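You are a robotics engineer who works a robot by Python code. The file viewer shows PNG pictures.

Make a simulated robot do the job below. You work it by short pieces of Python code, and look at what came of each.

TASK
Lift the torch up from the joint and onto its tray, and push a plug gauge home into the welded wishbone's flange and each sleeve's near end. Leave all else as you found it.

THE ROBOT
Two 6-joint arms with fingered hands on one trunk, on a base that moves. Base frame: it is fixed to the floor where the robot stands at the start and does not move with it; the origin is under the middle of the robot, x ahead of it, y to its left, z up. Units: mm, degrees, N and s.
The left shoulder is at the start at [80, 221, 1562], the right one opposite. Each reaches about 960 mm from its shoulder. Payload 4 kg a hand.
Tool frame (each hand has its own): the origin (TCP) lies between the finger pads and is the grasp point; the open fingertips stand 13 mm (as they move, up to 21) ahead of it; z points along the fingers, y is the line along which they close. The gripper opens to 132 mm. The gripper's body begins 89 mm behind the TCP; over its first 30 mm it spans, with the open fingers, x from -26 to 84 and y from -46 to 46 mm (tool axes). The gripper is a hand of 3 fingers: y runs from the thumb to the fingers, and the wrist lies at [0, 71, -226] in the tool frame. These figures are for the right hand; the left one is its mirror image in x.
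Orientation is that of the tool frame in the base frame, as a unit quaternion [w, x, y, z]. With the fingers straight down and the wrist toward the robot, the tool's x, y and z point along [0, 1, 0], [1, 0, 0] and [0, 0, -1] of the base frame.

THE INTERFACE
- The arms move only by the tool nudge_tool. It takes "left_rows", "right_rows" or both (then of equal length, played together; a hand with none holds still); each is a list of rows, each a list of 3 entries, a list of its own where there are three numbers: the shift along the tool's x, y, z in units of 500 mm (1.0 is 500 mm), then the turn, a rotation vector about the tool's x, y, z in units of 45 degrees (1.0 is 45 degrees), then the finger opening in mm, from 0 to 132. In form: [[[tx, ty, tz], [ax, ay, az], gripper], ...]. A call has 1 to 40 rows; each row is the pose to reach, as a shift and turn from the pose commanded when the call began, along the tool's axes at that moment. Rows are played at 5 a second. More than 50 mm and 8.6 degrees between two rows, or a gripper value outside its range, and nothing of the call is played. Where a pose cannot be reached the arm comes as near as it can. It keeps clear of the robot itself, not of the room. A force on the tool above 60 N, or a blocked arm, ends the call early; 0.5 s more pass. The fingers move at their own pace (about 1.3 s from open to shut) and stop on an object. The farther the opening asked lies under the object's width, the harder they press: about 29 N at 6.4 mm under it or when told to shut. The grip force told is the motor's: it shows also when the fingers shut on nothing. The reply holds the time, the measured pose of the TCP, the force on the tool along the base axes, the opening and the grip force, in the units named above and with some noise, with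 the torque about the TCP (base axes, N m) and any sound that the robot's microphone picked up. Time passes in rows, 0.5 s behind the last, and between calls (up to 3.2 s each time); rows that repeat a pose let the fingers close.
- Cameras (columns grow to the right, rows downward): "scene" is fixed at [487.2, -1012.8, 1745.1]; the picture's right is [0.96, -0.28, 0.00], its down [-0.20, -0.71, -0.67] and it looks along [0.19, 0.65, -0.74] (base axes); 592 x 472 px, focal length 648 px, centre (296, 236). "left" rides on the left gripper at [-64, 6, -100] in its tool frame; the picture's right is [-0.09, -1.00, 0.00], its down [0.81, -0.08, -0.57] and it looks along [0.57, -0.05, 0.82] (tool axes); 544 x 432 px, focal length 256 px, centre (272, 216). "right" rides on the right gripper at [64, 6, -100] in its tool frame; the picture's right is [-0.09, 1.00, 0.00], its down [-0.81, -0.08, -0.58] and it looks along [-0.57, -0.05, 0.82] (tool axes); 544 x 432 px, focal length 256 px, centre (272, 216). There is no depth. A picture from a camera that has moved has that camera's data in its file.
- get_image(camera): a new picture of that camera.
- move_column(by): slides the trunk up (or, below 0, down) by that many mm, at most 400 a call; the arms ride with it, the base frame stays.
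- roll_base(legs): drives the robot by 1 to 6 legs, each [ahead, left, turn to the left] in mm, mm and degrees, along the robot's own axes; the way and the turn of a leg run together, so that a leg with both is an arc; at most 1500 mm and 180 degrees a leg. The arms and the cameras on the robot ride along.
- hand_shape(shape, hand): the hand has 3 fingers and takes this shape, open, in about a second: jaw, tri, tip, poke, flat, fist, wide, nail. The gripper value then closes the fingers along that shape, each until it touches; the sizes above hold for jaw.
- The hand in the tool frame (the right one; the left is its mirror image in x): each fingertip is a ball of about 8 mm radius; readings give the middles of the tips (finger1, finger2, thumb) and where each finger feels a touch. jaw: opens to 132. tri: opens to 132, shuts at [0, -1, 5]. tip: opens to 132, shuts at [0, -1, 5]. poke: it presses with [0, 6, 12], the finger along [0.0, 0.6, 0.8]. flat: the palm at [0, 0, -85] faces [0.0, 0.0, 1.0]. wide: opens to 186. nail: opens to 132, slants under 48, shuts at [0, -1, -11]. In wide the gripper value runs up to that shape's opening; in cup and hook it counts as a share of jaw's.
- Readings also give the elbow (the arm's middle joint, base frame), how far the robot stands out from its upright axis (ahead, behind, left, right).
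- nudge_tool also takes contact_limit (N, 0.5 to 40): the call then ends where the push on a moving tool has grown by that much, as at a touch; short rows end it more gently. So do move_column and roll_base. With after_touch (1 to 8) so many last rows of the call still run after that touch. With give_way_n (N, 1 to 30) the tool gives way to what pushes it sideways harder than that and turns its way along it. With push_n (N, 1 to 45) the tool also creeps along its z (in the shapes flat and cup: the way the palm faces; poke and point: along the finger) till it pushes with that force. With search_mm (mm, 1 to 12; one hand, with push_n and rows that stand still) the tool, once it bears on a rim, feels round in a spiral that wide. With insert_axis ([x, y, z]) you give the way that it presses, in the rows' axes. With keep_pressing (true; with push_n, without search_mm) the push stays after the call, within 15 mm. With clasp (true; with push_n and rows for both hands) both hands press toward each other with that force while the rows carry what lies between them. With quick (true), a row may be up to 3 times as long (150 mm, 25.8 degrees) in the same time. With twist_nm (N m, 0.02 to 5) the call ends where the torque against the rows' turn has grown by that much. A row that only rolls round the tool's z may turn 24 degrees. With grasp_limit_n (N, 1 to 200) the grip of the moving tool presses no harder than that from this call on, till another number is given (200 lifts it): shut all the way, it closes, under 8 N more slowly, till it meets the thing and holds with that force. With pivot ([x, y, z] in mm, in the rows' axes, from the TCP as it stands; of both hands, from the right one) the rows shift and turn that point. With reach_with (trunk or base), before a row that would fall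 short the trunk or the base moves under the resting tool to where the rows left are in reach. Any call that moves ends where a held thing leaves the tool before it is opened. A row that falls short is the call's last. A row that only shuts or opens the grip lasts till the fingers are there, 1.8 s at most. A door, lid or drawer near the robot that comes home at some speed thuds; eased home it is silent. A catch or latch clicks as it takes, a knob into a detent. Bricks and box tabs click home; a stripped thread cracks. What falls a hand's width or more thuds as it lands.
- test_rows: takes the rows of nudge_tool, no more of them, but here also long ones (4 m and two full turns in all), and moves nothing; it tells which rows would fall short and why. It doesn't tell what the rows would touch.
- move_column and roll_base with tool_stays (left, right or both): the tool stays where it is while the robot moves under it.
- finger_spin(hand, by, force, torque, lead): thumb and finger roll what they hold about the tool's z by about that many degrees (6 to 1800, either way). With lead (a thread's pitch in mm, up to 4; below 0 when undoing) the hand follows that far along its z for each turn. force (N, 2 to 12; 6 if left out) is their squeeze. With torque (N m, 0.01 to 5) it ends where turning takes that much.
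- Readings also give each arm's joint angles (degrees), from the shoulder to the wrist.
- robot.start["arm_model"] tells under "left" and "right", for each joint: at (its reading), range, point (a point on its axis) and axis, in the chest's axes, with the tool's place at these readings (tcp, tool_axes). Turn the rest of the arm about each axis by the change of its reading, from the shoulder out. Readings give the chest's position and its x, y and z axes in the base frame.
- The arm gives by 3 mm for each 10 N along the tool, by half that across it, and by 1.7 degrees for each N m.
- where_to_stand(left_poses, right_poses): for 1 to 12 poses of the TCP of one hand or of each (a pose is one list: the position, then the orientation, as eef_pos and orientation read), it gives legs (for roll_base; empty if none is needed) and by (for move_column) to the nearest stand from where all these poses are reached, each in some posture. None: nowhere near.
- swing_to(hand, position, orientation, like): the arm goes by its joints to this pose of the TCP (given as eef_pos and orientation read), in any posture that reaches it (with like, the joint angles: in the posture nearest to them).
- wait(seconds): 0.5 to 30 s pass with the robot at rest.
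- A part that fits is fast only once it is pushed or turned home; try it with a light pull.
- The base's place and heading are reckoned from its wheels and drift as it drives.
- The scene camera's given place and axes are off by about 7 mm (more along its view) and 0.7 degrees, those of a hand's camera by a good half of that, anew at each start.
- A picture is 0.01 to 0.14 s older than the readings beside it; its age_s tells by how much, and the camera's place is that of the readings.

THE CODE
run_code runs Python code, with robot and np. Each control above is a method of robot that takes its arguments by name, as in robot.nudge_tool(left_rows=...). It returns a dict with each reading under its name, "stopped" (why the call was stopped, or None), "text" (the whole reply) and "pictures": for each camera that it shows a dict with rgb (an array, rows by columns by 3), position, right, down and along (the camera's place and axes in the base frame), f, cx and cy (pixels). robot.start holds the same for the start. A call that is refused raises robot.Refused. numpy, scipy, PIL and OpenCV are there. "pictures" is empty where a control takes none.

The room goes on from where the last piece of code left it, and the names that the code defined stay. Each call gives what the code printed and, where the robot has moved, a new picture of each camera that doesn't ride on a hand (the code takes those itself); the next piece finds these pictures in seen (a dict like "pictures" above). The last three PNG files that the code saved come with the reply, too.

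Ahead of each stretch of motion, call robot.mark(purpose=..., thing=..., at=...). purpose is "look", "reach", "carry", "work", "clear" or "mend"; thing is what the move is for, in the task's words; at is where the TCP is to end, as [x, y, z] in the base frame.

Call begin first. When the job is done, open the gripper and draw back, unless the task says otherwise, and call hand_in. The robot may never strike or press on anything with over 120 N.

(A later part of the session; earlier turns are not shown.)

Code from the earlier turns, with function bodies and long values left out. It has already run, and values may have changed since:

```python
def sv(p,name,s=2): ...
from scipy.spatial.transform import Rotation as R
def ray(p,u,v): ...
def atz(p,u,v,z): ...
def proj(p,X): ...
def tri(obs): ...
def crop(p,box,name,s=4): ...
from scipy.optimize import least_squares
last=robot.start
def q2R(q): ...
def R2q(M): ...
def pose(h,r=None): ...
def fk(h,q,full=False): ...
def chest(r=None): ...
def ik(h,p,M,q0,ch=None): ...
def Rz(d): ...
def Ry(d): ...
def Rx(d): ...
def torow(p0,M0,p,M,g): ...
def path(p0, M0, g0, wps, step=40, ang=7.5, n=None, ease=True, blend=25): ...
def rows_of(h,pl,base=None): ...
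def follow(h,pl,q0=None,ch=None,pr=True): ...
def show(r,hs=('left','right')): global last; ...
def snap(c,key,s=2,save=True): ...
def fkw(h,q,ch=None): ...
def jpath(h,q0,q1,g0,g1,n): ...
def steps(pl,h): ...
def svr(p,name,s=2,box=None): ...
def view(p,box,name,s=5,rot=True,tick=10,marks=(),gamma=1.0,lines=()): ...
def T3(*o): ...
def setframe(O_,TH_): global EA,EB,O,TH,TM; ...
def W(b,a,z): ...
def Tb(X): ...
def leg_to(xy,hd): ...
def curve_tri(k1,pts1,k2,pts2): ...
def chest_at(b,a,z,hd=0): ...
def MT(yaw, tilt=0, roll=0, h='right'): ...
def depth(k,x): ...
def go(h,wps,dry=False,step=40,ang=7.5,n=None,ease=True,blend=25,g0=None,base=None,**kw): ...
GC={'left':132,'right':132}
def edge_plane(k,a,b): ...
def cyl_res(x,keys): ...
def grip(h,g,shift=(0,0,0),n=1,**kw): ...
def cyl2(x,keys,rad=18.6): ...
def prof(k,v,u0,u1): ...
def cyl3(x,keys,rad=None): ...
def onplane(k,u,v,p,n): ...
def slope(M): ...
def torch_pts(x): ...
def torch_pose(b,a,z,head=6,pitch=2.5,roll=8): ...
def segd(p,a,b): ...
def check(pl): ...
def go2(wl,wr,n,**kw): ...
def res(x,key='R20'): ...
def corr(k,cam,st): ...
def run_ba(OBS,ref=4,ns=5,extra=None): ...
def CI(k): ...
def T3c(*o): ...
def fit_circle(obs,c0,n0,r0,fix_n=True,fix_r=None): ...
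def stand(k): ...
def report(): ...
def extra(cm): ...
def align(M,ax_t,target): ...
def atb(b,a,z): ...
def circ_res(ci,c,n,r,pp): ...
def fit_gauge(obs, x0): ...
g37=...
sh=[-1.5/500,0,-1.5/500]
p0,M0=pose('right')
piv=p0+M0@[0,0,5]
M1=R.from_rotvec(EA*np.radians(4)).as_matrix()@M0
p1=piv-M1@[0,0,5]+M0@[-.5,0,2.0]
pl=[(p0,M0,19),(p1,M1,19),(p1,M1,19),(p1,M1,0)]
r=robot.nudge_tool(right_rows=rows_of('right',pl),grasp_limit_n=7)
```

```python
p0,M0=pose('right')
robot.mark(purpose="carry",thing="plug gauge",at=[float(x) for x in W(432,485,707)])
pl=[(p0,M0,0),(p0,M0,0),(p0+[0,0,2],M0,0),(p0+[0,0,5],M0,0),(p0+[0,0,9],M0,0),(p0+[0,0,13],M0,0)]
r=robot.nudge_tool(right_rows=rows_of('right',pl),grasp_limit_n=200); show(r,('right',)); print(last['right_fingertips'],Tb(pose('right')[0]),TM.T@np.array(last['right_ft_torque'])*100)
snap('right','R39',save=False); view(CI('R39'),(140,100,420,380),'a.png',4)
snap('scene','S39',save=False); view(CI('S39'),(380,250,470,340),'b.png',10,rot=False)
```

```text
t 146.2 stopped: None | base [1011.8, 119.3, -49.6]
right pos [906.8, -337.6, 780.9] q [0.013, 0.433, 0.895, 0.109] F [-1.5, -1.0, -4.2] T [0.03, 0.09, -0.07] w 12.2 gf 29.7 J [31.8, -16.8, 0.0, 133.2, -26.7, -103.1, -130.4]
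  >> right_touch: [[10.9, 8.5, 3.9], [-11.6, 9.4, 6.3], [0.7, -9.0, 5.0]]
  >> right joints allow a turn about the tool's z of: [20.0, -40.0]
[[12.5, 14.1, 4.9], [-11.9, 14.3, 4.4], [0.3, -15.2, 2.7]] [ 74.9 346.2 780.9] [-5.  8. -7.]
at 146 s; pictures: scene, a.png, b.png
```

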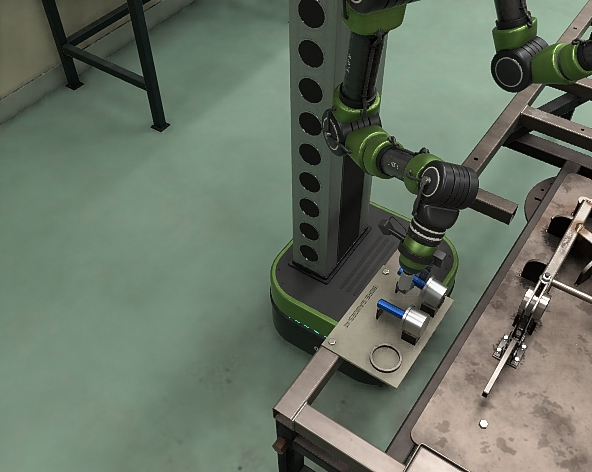

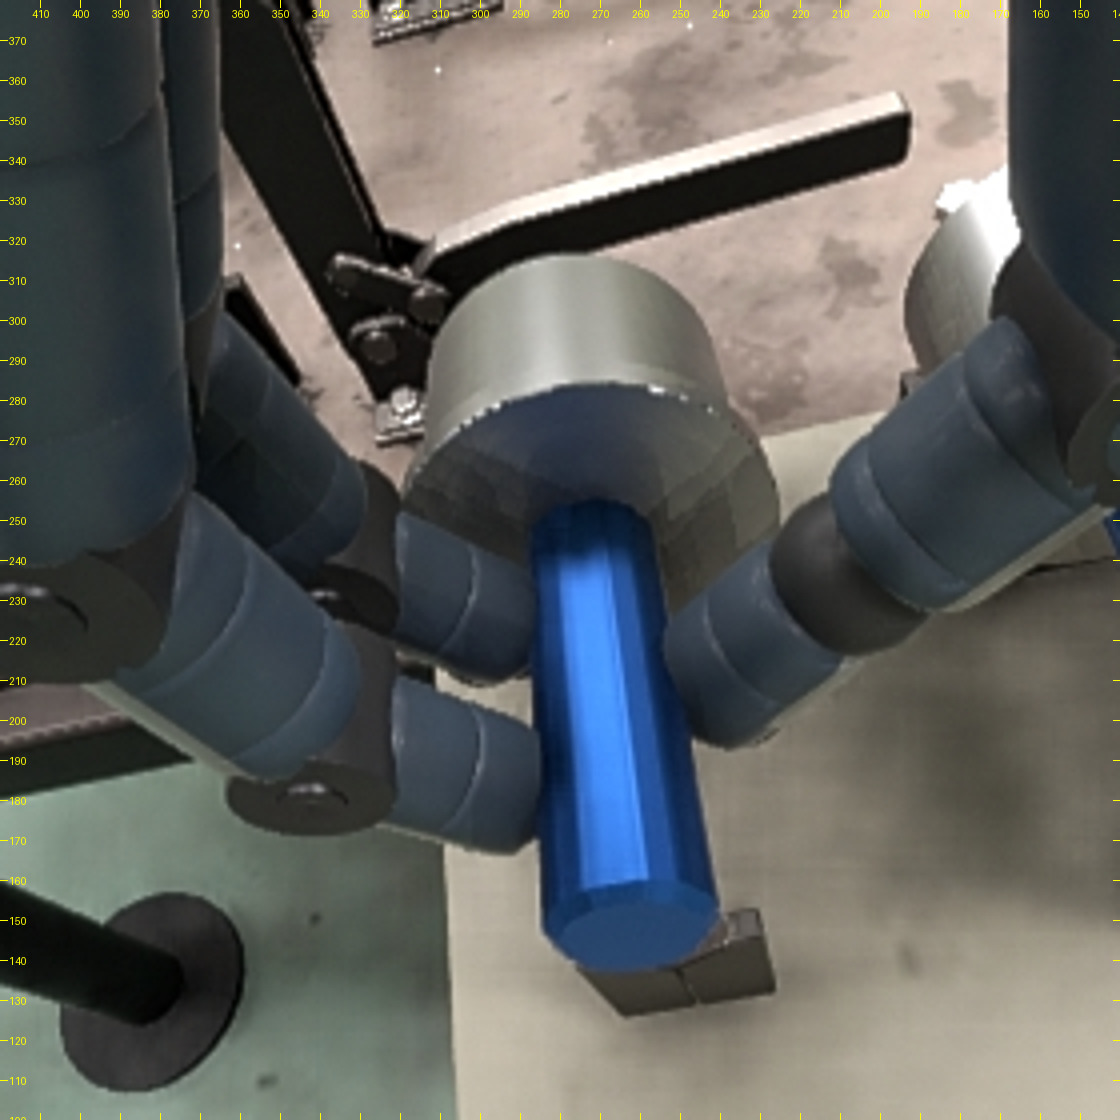

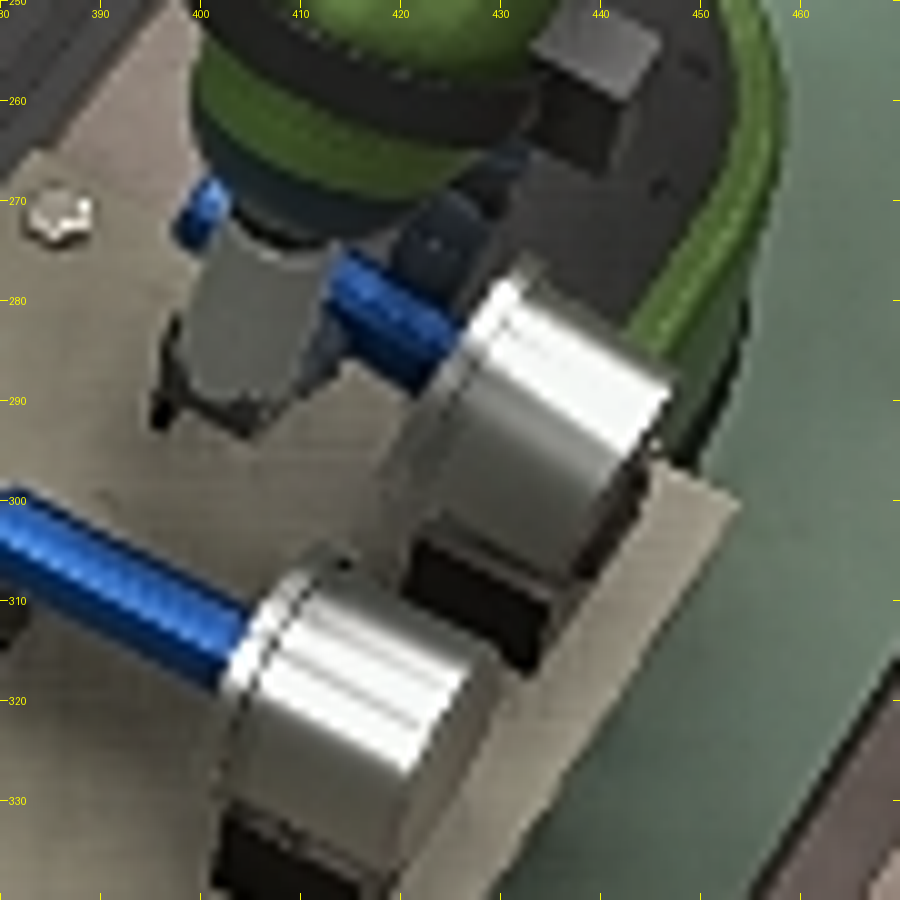

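```python
p0,M0=pose('right')
robot.mark(purpose="mend",thing="plug gauge",at=[float(x) for x in p0-[0,0,11]])
pl=[(p0-[0,0,4],M0,0),(p0-[0,0,8],M0,0),(p0-[0,0,11],M0,0),(p0-[0,0,11],M0,20),(p0-[0,0,11],M0,34)]
r=robot.nudge_tool(right_rows=rows_of('right',pl)); GC['right']=34; show(r,('right',))
snap('right','R40',save=False); view(CI('R40'),(140,100,420,380),'a.png',4)
for rl in (-20,-30):
  for tl in (0,-5):
    M=MT(89.8,tl)@Rx(rl)
    for nm,pt in (('H1',(102,273,769)),('H1up',(102,262,850)),('H2',(100,347,769)),('near',(230,487,707)),('nearpre',(205,487,707)),('far',(478,485,707)),('farup',(440,485,860))):
        q,e=ik('right',W(*pt),M,[20,10,0,100,-20,-90,-110]); c,C=chest(); print(rl,tl,nm,q,round(e,1),Tb(c+C@fk('right',q,True)[2][3]))
```

```text
t 148.1 stopped: None | base [1011.8, 119.3, -49.6]
right pos [906.5, -338.0, 771.0] q [0.015, 0.431, 0.896, 0.108] F [0.3, 0.5, 0.3] T [0.03, 0.01, -0.01] w 34.3 gf 0.0 J [32.0, -17.6, 0.0, 131.8, -26.3, -101.0, -129.6]
  >> right joints allow a turn about the tool's z of: [20.0, -40.0]
-20 0 H1 [  46.9   -4.9    0.   120.6  -14.1 -100.8 -140.2] 0.0 [-124.   495.3  890.8]
-20 0 H1up [  48.2    2.3    0.   127.9  -14.9 -114.5 -145.1] 0.0 [-92.3 460.9 894.5]
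-20 0 H2 [  36.6  -12.6    0.   127.9  -16.6 -102.8 -130.9] 0.0 [-164.7  525.8  893.4]
-20 0 near [   4.7   -3.     0.   107.9  -20.5 -102.9  -98.5] 0.0 [-109.5  498.4  891.2]
-20 0 nearpre [   5.    -6.7    0.   111.8  -20.5 -102.9  -98.8] 0.0 [-134.3  500.   890.8]
-20 0 far [  3.4  39.5   0.   46.9 -20.  -85.9 -90.8] 0.0 [ 139.2  488.5 1002.6]
-20 0 farup [   3.6   34.6    0.    81.2  -21.8 -113.4 -101.6] 0.0 [116.  488.7 981. ]
-20 -5 H1 [  44.5   -2.7    0.   118.1  -18.4 -104.2 -140.4] 0.0 [-113.5  485.7  891.3]
-20 -5 H1up [  46.     3.1    0.   125.4  -19.4 -115.  -146.2] 9.3 [-86.9 458.5 895.3]
-20 -5 H2 [  34.3  -10.     0.   125.4  -20.3 -107.2 -131.4] 0.0 [-151.2  514.8  891.7]
-20 -5 near [   4.6    0.1    0.   104.4  -21.2 -107.2 -100.1] 0.0 [-89.4 497.2 892.8]
-20 -5 nearpre [   4.8   -3.6    0.   108.5  -21.3 -107.4 -100.4] 0.0 [-114.   498.7  891. ]
-20 -5 far [  3.3  45.9   0.   34.9 -20.2 -85.4 -90.6] 0.0 [ 167.1  487.7 1034.1]
-20 -5 farup [   3.5   37.9    0.    74.9  -22.3 -115.  -102.5] 3.1 [131.9 488.2 995.4]
-30 0 H1 [  51.4   -0.6    0.   115.1   -6.7 -106.7 -142.6] 0.0 [-106.5  473.4  892.3]
-30 0 H1up [  52.9    3.6    0.   122.1   -6.4 -115.  -145.1] 22.7 [-90.  451.1 895.9]
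-30 0 H2 [  42.9   -8.9    0.   123.6   -7.8 -107.9 -134.5] 0.0 [-143.4  513.3  891.3]
-30 0 near [  11.2   -2.3    0.   106.3  -10.  -102.1 -102.3] 0.0 [-105.9  495.6  891.4]
-30 0 nearpre [  11.9   -6.1    0.   110.2  -10.  -102.1 -103. ] 0.0 [-129.9  500.   890.7]
-30 0 far [  7.2  40.5   0.   44.  -10.  -83.6 -95. ] 0.0 [ 142.8  470.1 1007.7]
-30 0 farup [   7.7   34.8    0.    79.9  -10.8 -113.3 -100.9] 0.0 [115.5 471.2 981.8]
-30 -5 H1 [  49.1    1.3    0.   112.8  -11.  -109.6 -142.4] 0.0 [-97.1 465.1 893.7]
-30 -5 H1up [  50.8    4.3    0.   119.8  -11.  -115.  -145.9] 34.4 [-85.4 449.2 896.6]
-30 -5 H2 [  40.5   -6.6    0.   121.2  -11.7 -111.7 -134.3] 0.0 [-132.3  503.   890.8]
-30 -5 near [  10.7    0.6    0.   102.9  -11.1 -106.6 -102.8] 0.0 [-86.6 492.5 893.1]
-30 -5 nearpre [  11.3   -3.1    0.   107.   -11.2 -106.8 -103.5] 0.0 [-110.7  496.4  891.2]
-30 -5 far [  7.1  47.5   0.   30.8 -10.5 -82.5 -94.5] 0.0 [ 172.3  467.9 1042.7]
-30 -5 farup [   7.5   38.1    0.    73.7  -11.5 -115.  -101.4] 2.9 [131.4 470.2 996.2]
at 148 s; pictures: scene, a.png
```

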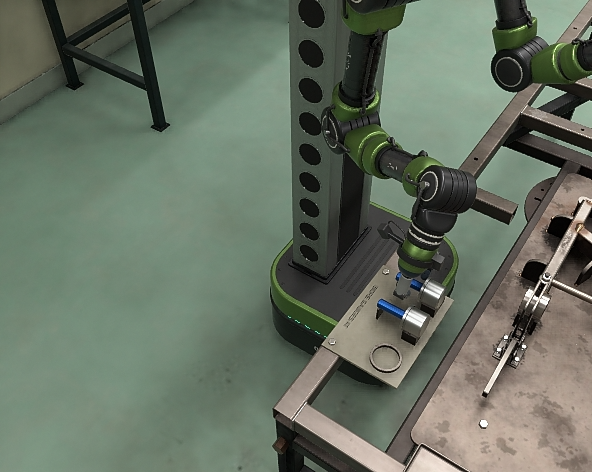

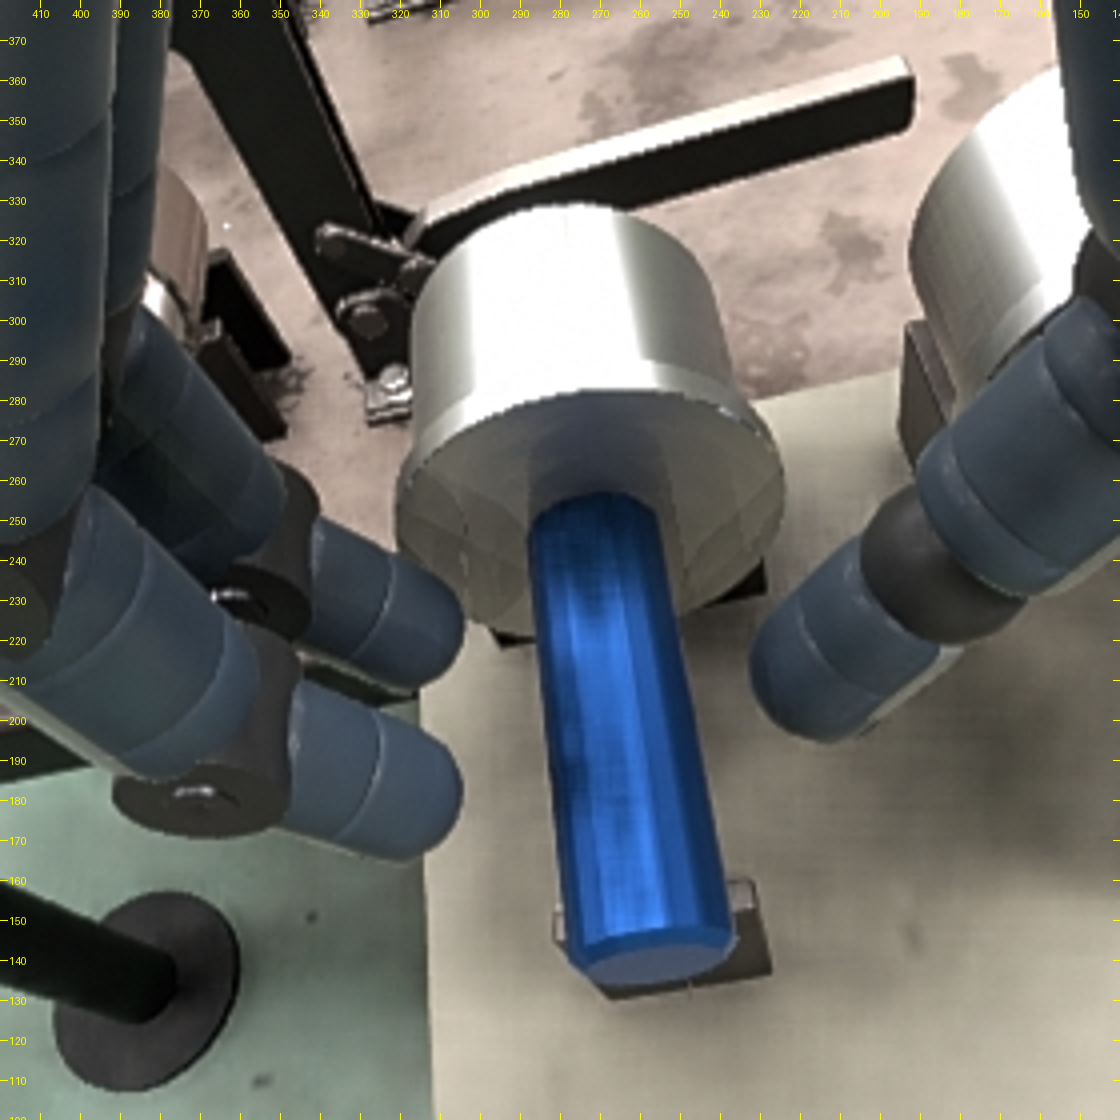

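```python
p0,M0=pose('right')
Mh=MT(89.8,-3)@Rx(-22)
def gp(b,a,z,M): return W(b,a,z)-M@np.array([0,-.7,3.5])
G1=gp(102,272.5,765.3,Mh)
robot.mark(purpose="reach",thing="plug gauge",at=[float(x) for x in G1])
wp=[(p0-M0[:,2]*40,M0,40),(W(85,285,820),MT(89.8,-3)@Rx(-18),58),(G1-Mh[:,2]*36,Mh,63)]
r=go('right',wp,step=22,blend=12)
snap('right','R41',save=False); view(CI('R41'),(140,80,420,360),'a.png',4,marks=[W(99.5,273.3,765.3),W(43.9,272.7,765.3)])
```

```text
t 150.2 stopped: None | base [1011.8, 119.3, -49.6]
right pos [855.8, -413.7, 800.5] q [0.057, 0.422, 0.886, 0.185] F [0.3, -0.3, -0.3] T [0.02, 0.02, 0.01] w 62.3 gf 0.0 J [48.0, 0.1, 0.0, 120.9, -15.1, -109.0, -144.0]
  >> right joints allow a turn about the tool's z of: [10.0, -30.0]
  table pos [101.2 258.4 800.5]  aim [103.9 258.3 802.1]
at 150 s; pictures: scene, a.png
```

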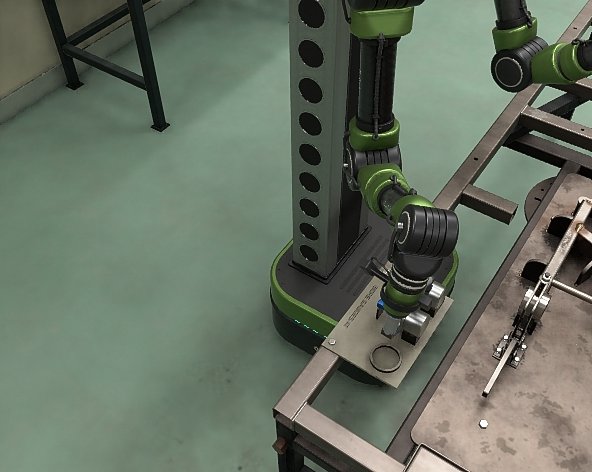

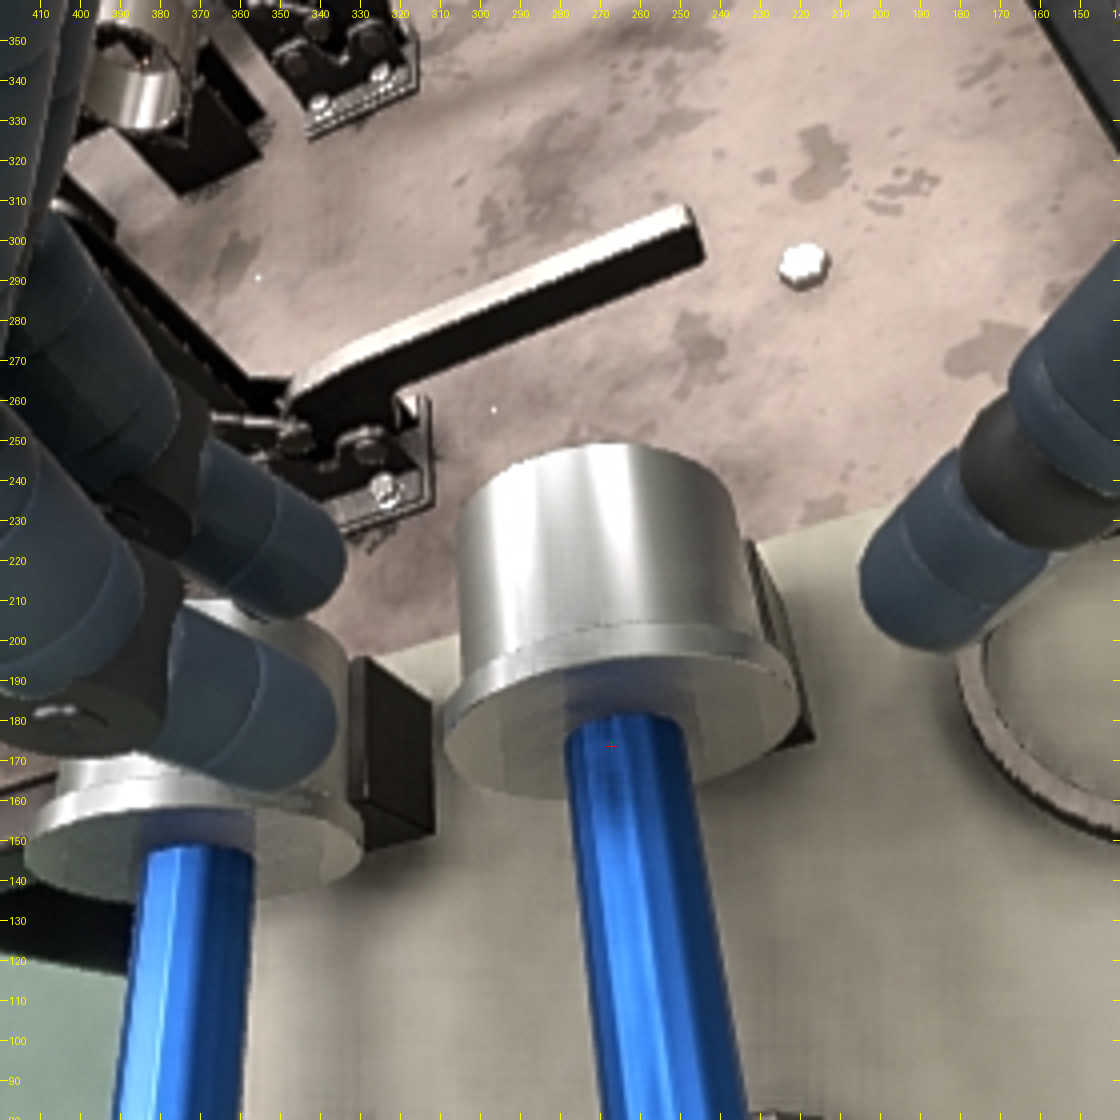

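```python
def fit_g(obs,x0,free,vals):
    names=['b','a','z','head','pitch','rc','rh','L','rp','F']; base=dict(zip(names,list(x0)+[25.7,8.2,55.7,23.45,40])); base.update(vals)
    def f(v):
        P=dict(base); P.update(zip(free,v)); c=W(P['b'],P['a'],P['z']); d=TM@Rz(P['head'])@Ry(P['pitch'])@[1,0,0]; out=[]
        for k,kind,pp in obs:
            ci=CI(k)
            if kind=='collar': out+=circ_res(ci,c,d,P['rc'],pp)
            elif kind=='end': out+=list(proj(ci,c-d*P['L'])-pp)
            elif kind=='front': out+=circ_res(ci,c+d*P['F'],d,P['rp'],pp)
            else:
                for u,v_ in pp:
                    o,r_=ray(ci,u,v_); n=np.cross(d,r_); n/=np.linalg.norm(n); out.append((abs((o-c)@n)-(P['rh'] if kind=='hs' else P['rp']))*256/((c-o)@ci['along']))
        return out
    s=least_squares(f,[base[k]+1e-3 for k in free],diff_step=1e-4,x_scale=1.); base.update(zip(free,s.x))
    return {k:round(float(v),2) for k,v in base.items()},np.round(s.fun,1)
g41=[('R41','collar',[(309,173),(300,185.5),(280,194),(255,196.7),(232,193),(220,183),(228,172.5),(245,165),(290,162)]),('R41','hs',[(279,170),(270,85),(249,175),(234,85)]),('R41','ps',[(305.5,215),(305,195),(236,225),(233,203)]),('R41','front',[(296,240),(270,249),(250,246.5)])]
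G,e=fit_g(g41,[100,272,765.2,0,0],['b','a','head','rc','rh','rp','F'],{}); print(G,e)
p0,M0=pose('right'); print(M0.T@(W(G['b'],G['a'],G['z'])-p0))
G2_,e=fit_g(g37,[98,346,765.2,0,0],['b','a','head','rc','rh','L'],{}); print(G2_,e)
```

```text
{'b': 100.7, 'a': 271.74, 'z': 765.2, 'head': -0.15, 'pitch': 0.0, 'rc': 25.87, 'rh': 8.77, 'L': 55.7, 'rp': 22.37, 'F': 36.79} [ 0.2 -0.1 -0.5  0.2  0.9 -0.9 -0.4  0.1  1.  -0.2 -0.4  0.4  0.2  0.4
  0.9  0.3 -1.6  0.6 -0.2 -0.4]
[-1.5 -1.  37.7]
{'b': 99.35, 'a': 346.03, 'z': 765.2, 'head': -0.33, 'pitch': 0.0, 'rc': 25.97, 'rh': 8.99, 'L': 57.13, 'rp': 23.45, 'F': 40.0} [ 0.3 -1.  -1.2  0.3  0.9  1.1  0.2 -1.1  0.1 -0.   0.  -0.6 -0.3  0.4
  0.6]
at 150 s; pictures: none, as the robot has not moved
```

```python
def rel(h,shifts,**kw):
    r=robot.nudge_tool(**{h+'_rows':[[[float(x)/500 for x in s],[0,0,0],float(w)] for s,w in shifts]},**kw); GC[h]=shifts[-1][1]; show(r,(h,)); print(Tb(pose(h)[0]),last[h+'_fingertips']); return r
r=rel('right',[((-2,-.2,10),63),((-3.5,-.3,22),63),((-4,-.3,31),63),((-4,-.3,34.2),63)],contact_limit=6)
snap('right','R42',save=False); p0,M0=pose('right'); view(CI('R42'),(160,100,400,320),'a.png',5,marks=[p0+M0@[2.5,-.7,3.5]])
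```

```text
t 152.1 stopped: None | base [1011.8, 119.3, -49.6]
right pos [867.9, -407.6, 769.4] q [0.058, 0.424, 0.885, 0.183] F [0.4, -0.2, -0.2] T [0.01, 0.0, 0.01] w 62.2 gf 0.1 J [46.3, -2.9, 0.0, 118.4, -15.2, -104.0, -141.0]
  >> right joints allow a turn about the tool's z of: [20.0, -30.0]
[104.2 271.7 769.4] [[11.4, 39.5, 4.5], [-13.2, 38.9, 4.7], [-0.5, -40.3, 4.5]]
at 152 s; pictures: scene, a.png
```

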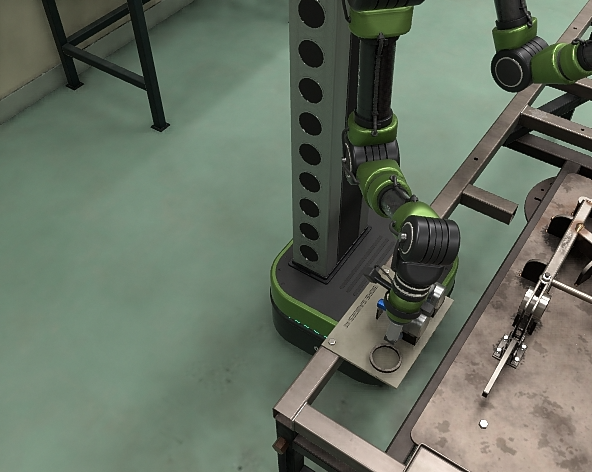

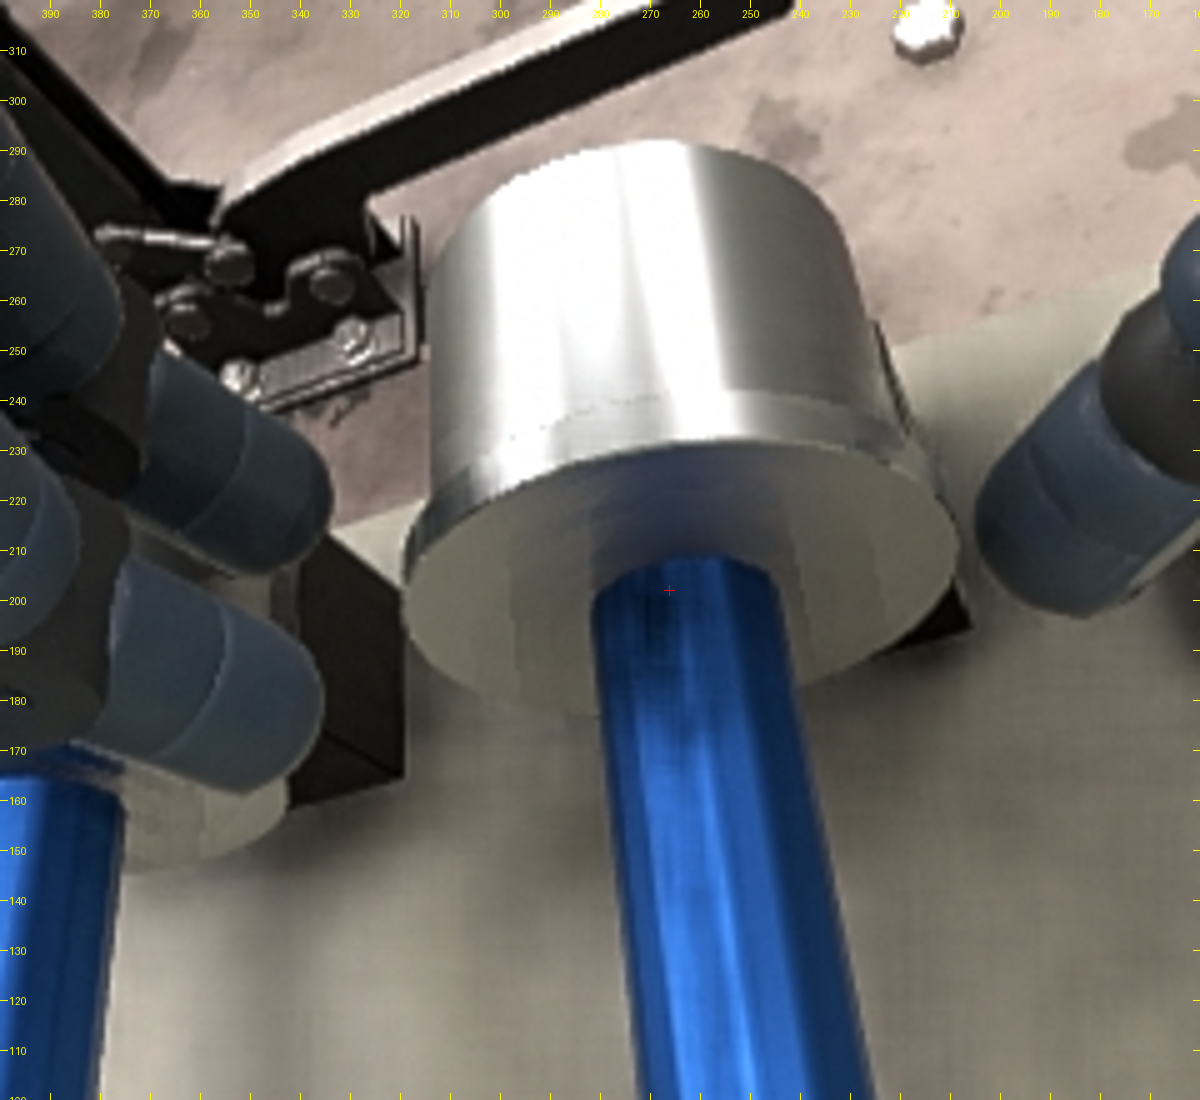

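```python
r=rel('right',[((-.5,-1.3,0),58),((-.5,-1.3,0),0)],grasp_limit_n=7)
snap('right','R43',save=False); view(CI('R43'),(160,100,400,320),'a.png',5)
```

```text
t 153.7 stopped: None | base [1011.8, 119.3, -49.6]
right pos [866.9, -408.7, 768.0] q [0.058, 0.422, 0.886, 0.183] F [-1.6, 1.6, -0.3] T [0.04, -0.01, 0.08] w 44.5 gf 7.2 J [46.4, -2.8, 0.0, 118.2, -15.1, -103.8, -141.1]
  >> right_touch: [[5.1, 23.5, 4.4], [-12.0, 22.2, 5.0], [-0.4, -25.7, 4.3]]
  >> right joints allow a turn about the tool's z of: [20.0, -30.0]
[104.4 270.2 768. ] [[11.7, 25.9, 5.7], [-12.2, 27.9, 4.7], [0.8, -32.8, 3.6]]
at 154 s; pictures: scene, a.png
```

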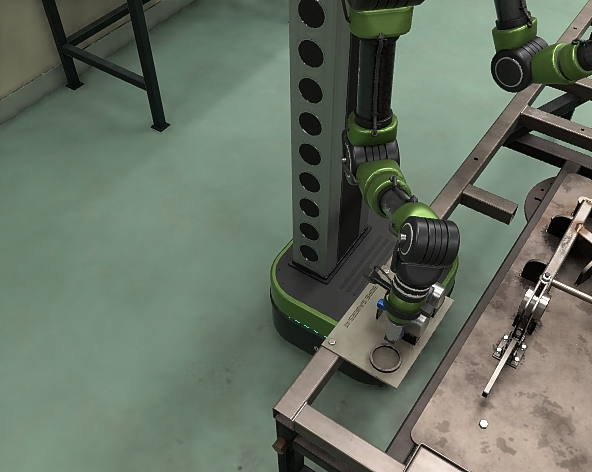

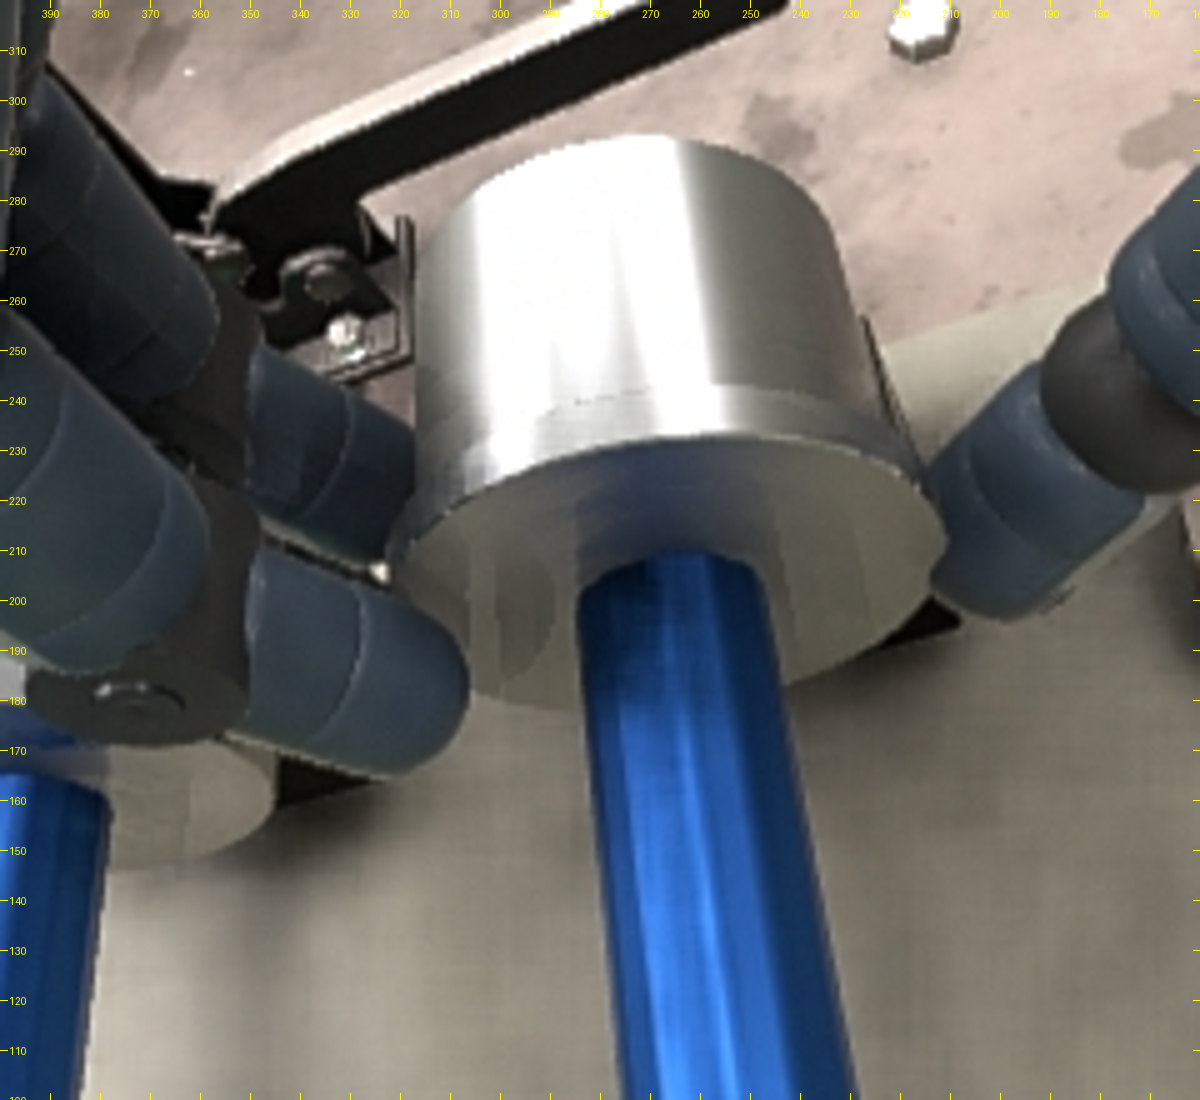

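```python
print(last['text'])
snap('right','R44',save=False); snap('left','L44',save=False); snap('scene','S44',save=False)
view('R44',(0,0,544,432),'a.png',2,tick=40)
view('L44',(0,0,544,432),'b.png',2,tick=40)
view('S44',(150,100,592,420),'c.png',3,rot=False,tick=20)
```

```text
t: 153.7
left_eef_pos: [1439.8, -273.4, 925.8]
left_orientation: [-0.11, -0.399, 0.909, -0.047]
left_force: [0.0, 0.1, -0.1]
left_ft_torque: [0.0, 0.02, -0.01]
left_width: 131.7
left_grip_force: 0.0
left_shape: jaw
left_fingertips: [[-11.5, 73.6, 5.9], [12.6, 73.6, 5.2], [-0.4, -74.9, 4.0]]
left_joint angles: [-13.9, 19.9, 0.0, 115.4, -3.2, -93.3, -155.6]
left_elbow: [1305.4, 54.7, 930.1]
right_eef_pos: [866.9, -408.7, 768.0]
right_orientation: [0.058, 0.422, 0.886, 0.183]
right_force: [-1.6, 1.6, -0.3]
right_ft_torque: [0.04, -0.01, 0.08]
right_width: 44.5
right_grip_force: 7.2
right_shape: tri
right_fingertips: [[11.7, 25.9, 5.7], [-12.2, 27.9, 4.7], [0.8, -32.8, 3.6]]
right_touch: [[5.1, 23.5, 4.4], [-12.0, 22.2, 5.0], [-0.4, -25.7, 4.3]]
right_joint angles: [46.4, -2.8, 0.0, 118.2, -15.1, -103.8, -141.1]
right_elbow: [891.6, -104.4, 891.5]
right joints allow a turn about the tool's z of: [20.0, -30.0]
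trunk travel left (down, up): [-522.0, 318.0]
robot x, y, heading: [1011.8, 119.3, -49.6]
stands out: [664.0, 290.0, 306.0, 549.0]
chest position: [1013.0, 116.3, 1267.3]
chest axes: [[0.6496, -0.7603, -0.0019], [0.7603, 0.6496, 0.0009], [0.0005, -0.002, 1.0]]
at 154 s; pictures: a.png, b.png, c.png
```

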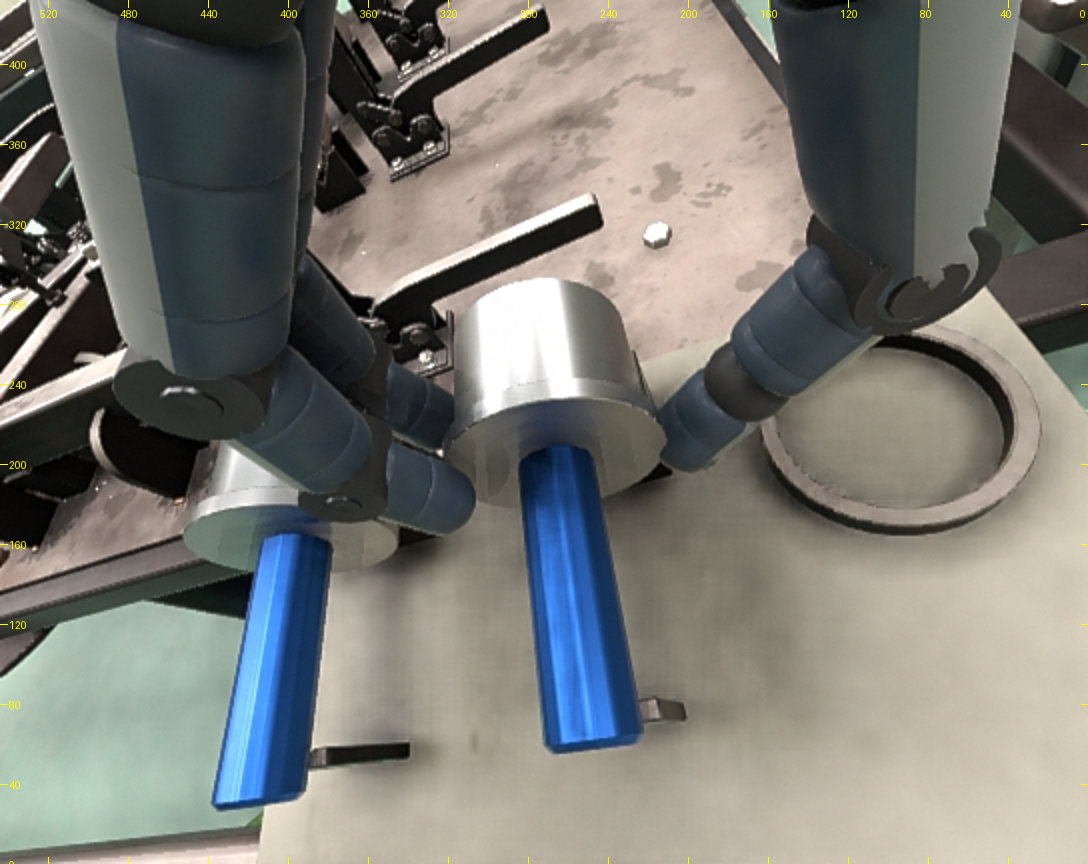

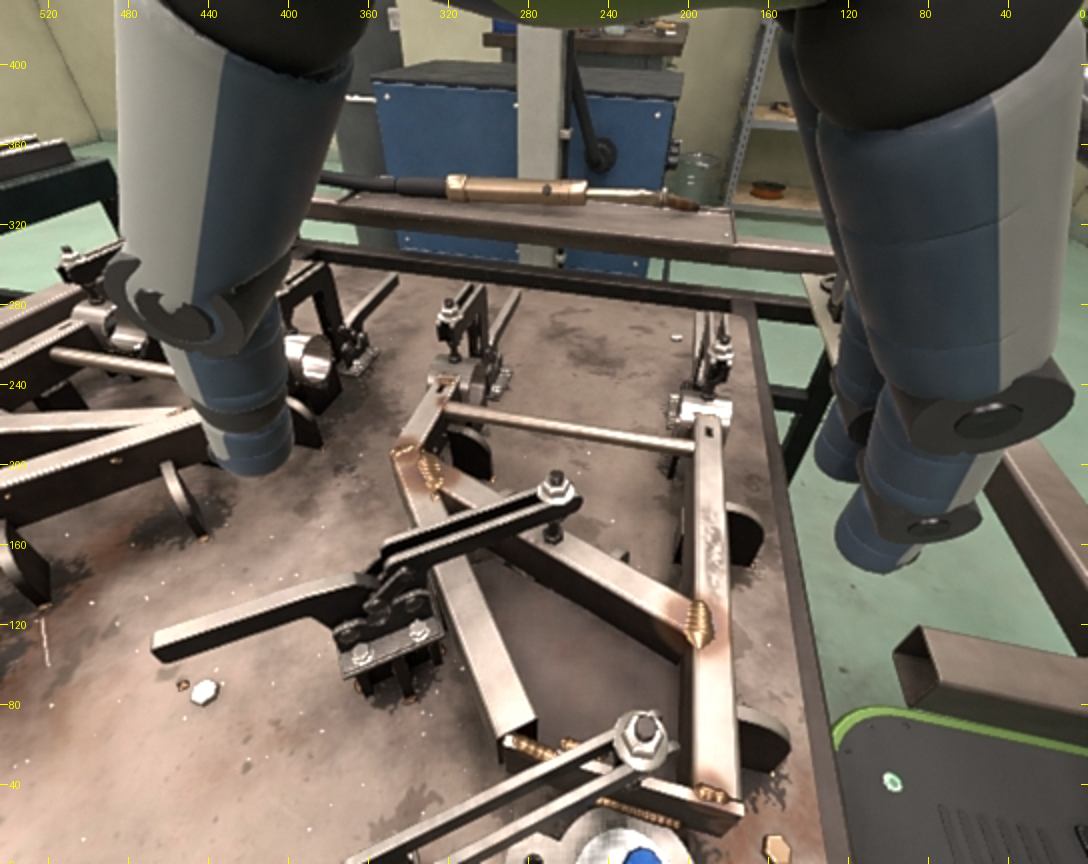

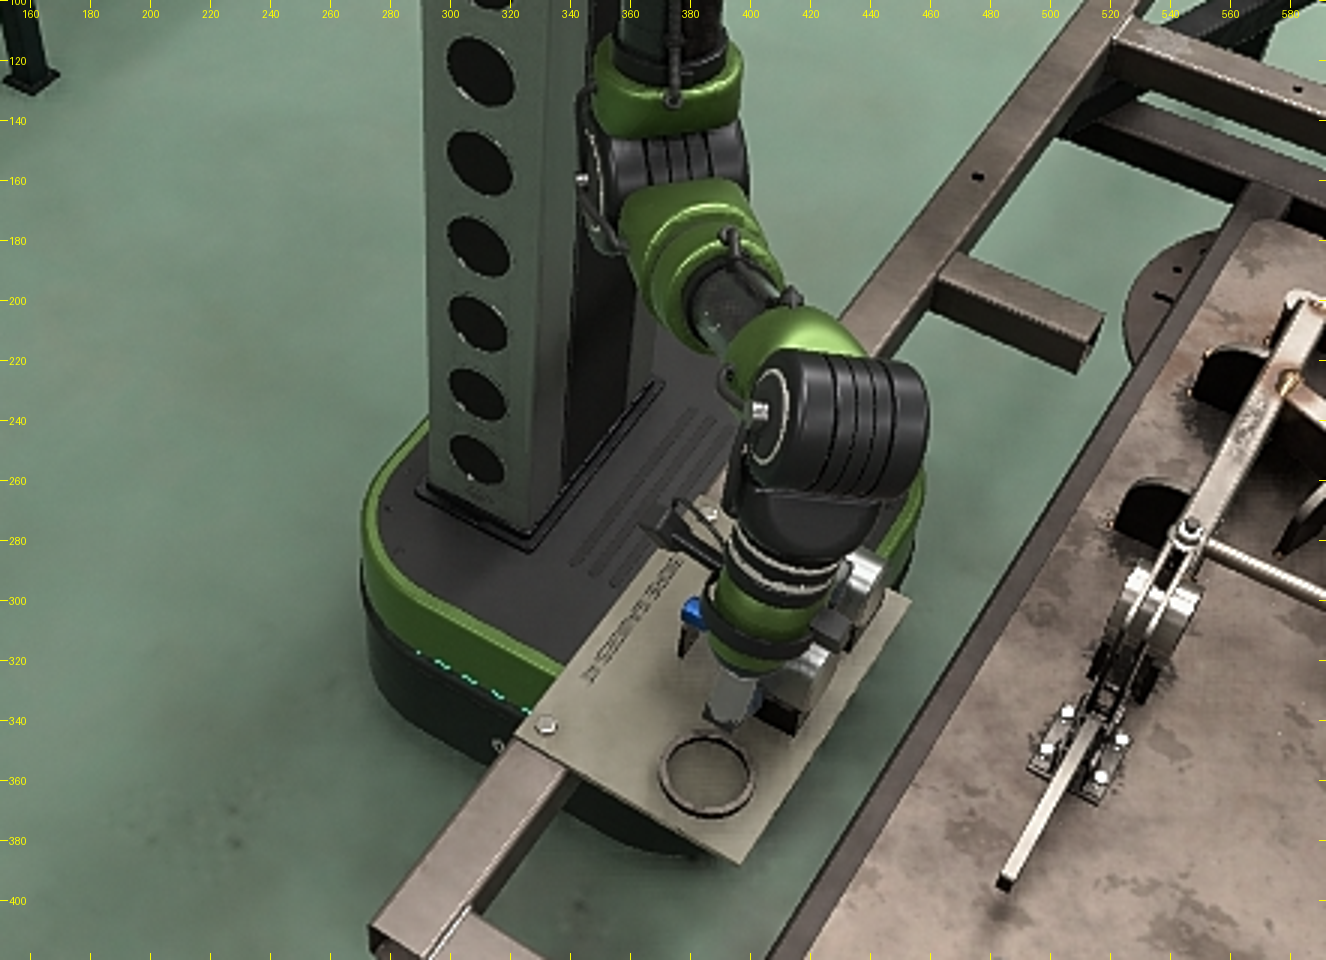

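```python
view('R44',(190,40,350,310),'a.png',5,tick=10)
print(GC)
```

```text
{'left': 132, 'right': 0}
at 154 s; pictures: a.png
```

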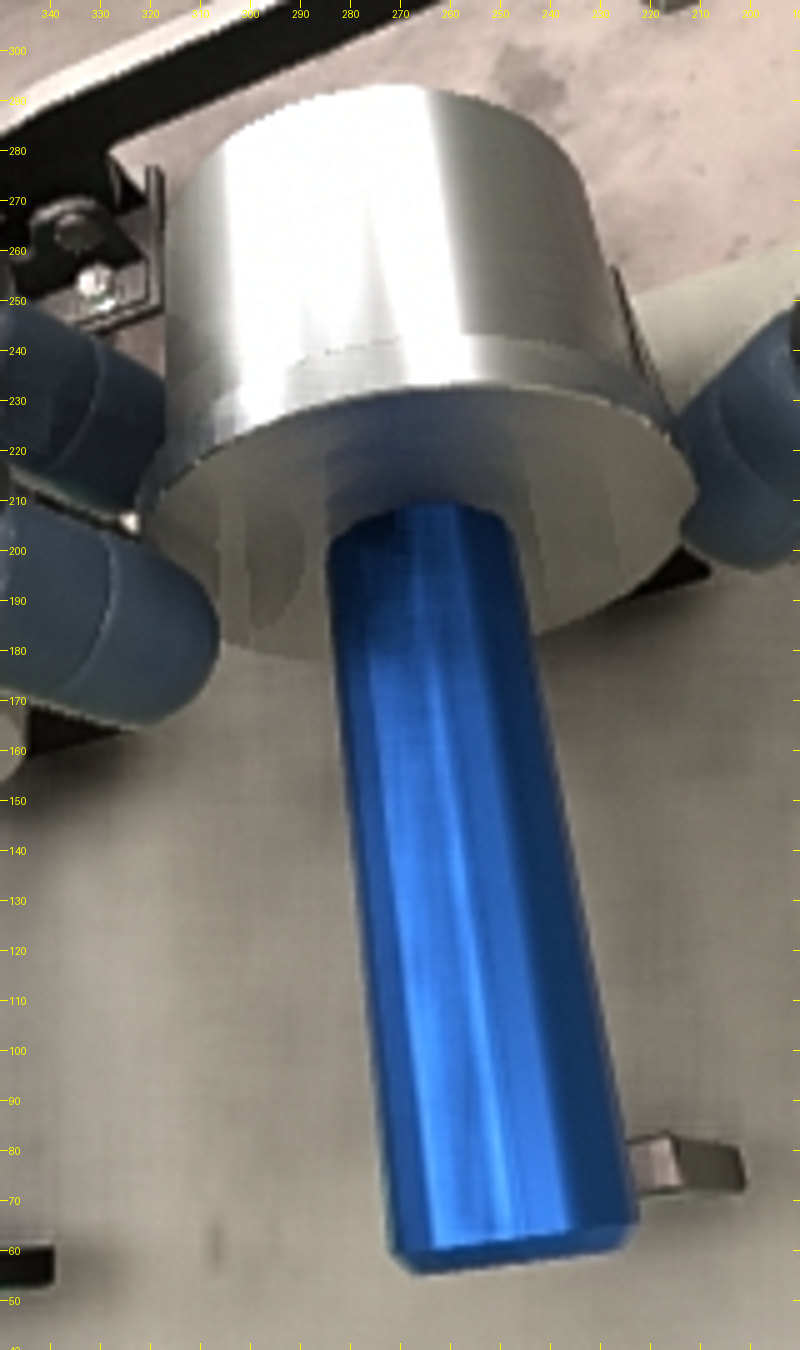

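```python
obs=[('R44','collar',[(260,233.2),(280,231),(300,223.5),(315,213),(240,232),(220,224),(211,212),(225,191.5),(240,183.5),(300,180.5),(290,178.5)]),
('R44','hs',[(284,198),(280.7,150),(276,100),(272,62),(247,203),(238.5,150),(229,100),(223,68)]),
('R44','front',[(270,293),(290,289.5),(305,281),(250,289),(238,281)]),
('R44','ps',[(317,245),(316,262),(231,270),(226,250)])]
g,res=fit_g(obs,[102,270,765,0,0],['b','a','z','head','pitch','F','rh'],dict(rc=26,rh=8.8,L=57)); print(g,res)
def intool(g,h='right'):
    p,M=pose(h); c=W(g['b'],g['a'],g['z']); d=TM@Rz(g['head'])@Ry(g['pitch'])@[1,0,0]
    return np.round(M.T@(c-p),2),np.round(M.T@d,3)
print(intool(g))
g,res=fit_g(obs,[102,270,765,0,0],['b','a','z','head','F','rh'],dict(rc=26,rh=8.8,L=57)); print(g,res,intool(g))
```

```text
{'b': 100.84, 'a': 270.62, 'z': 763.78, 'head': -0.46, 'pitch': 0.59, 'rc': 26.0, 'rh': 8.85, 'L': 57.0, 'rp': 23.45, 'F': 37.21} [-0.1 -0.5  0.1  0.3 -0.   0.7  0.   0.3 -0.3  0.1  0.2 -0.3  0.5  0.1
 -0.5  0.2 -0.5  0.1  0.4 -0.2 -0.3  0.   0.3  0.5  0.8 -0.5  0.5  0.4]
(array([ 3.3, -1.2,  4.2]), array([-1.,  0., -0.]))
{'b': 100.7, 'a': 270.53, 'z': 764.13, 'head': -0.6, 'pitch': 0.0, 'rc': 26.0, 'rh': 8.85, 'L': 57.0, 'rp': 23.45, 'F': 36.68} [-0.4 -0.9 -0.1  0.3 -0.2  0.8  0.2 -0.  -0.8 -0.2 -0.2 -0.3  0.5  0.2
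 -0.4  0.2 -0.5  0.1  0.4 -0.3 -0.3  0.1  0.3  0.7  0.4 -1.   0.3  0.2] (array([ 3.5, -1.2,  3.9]), array([-1. ,  0. , -0.1]))
at 154 s; pictures: none, as the robot has not moved
```

```python
robot.mark(purpose='reach',thing='plug gauge',at=[float(x) for x in pose('right')[0]])
r=rel('right',[((0,0,0),0)]*2,grasp_limit_n=200)
snap('right','R45',save=False); view('R45',(160,20,380,320),'a.png',4,tick=10)
```

```text
t 154.5 stopped: None | base [1011.8, 119.2, -49.6]
right pos [866.6, -409.8, 768.5] q [0.057, 0.422, 0.886, 0.182] F [-3.8, -2.0, 0.5] T [-0.05, 0.06, 0.04] w 39.4 gf 29.2 J [46.5, -2.8, 0.0, 118.2, -15.1, -103.6, -141.1]
  >> right_touch: [[9.2, 14.2, 1.7], [-11.0, 24.9, 5.1], [-0.1, -23.9, 3.7]]
  >> right joints allow a turn about the tool's z of: [20.0, -30.0]
[105.1 269.3 768.5] [[12.0, 16.7, 2.7], [-11.5, 28.7, 4.6], [0.3, -28.9, 3.1]]
at 155 s; pictures: scene, a.png
```

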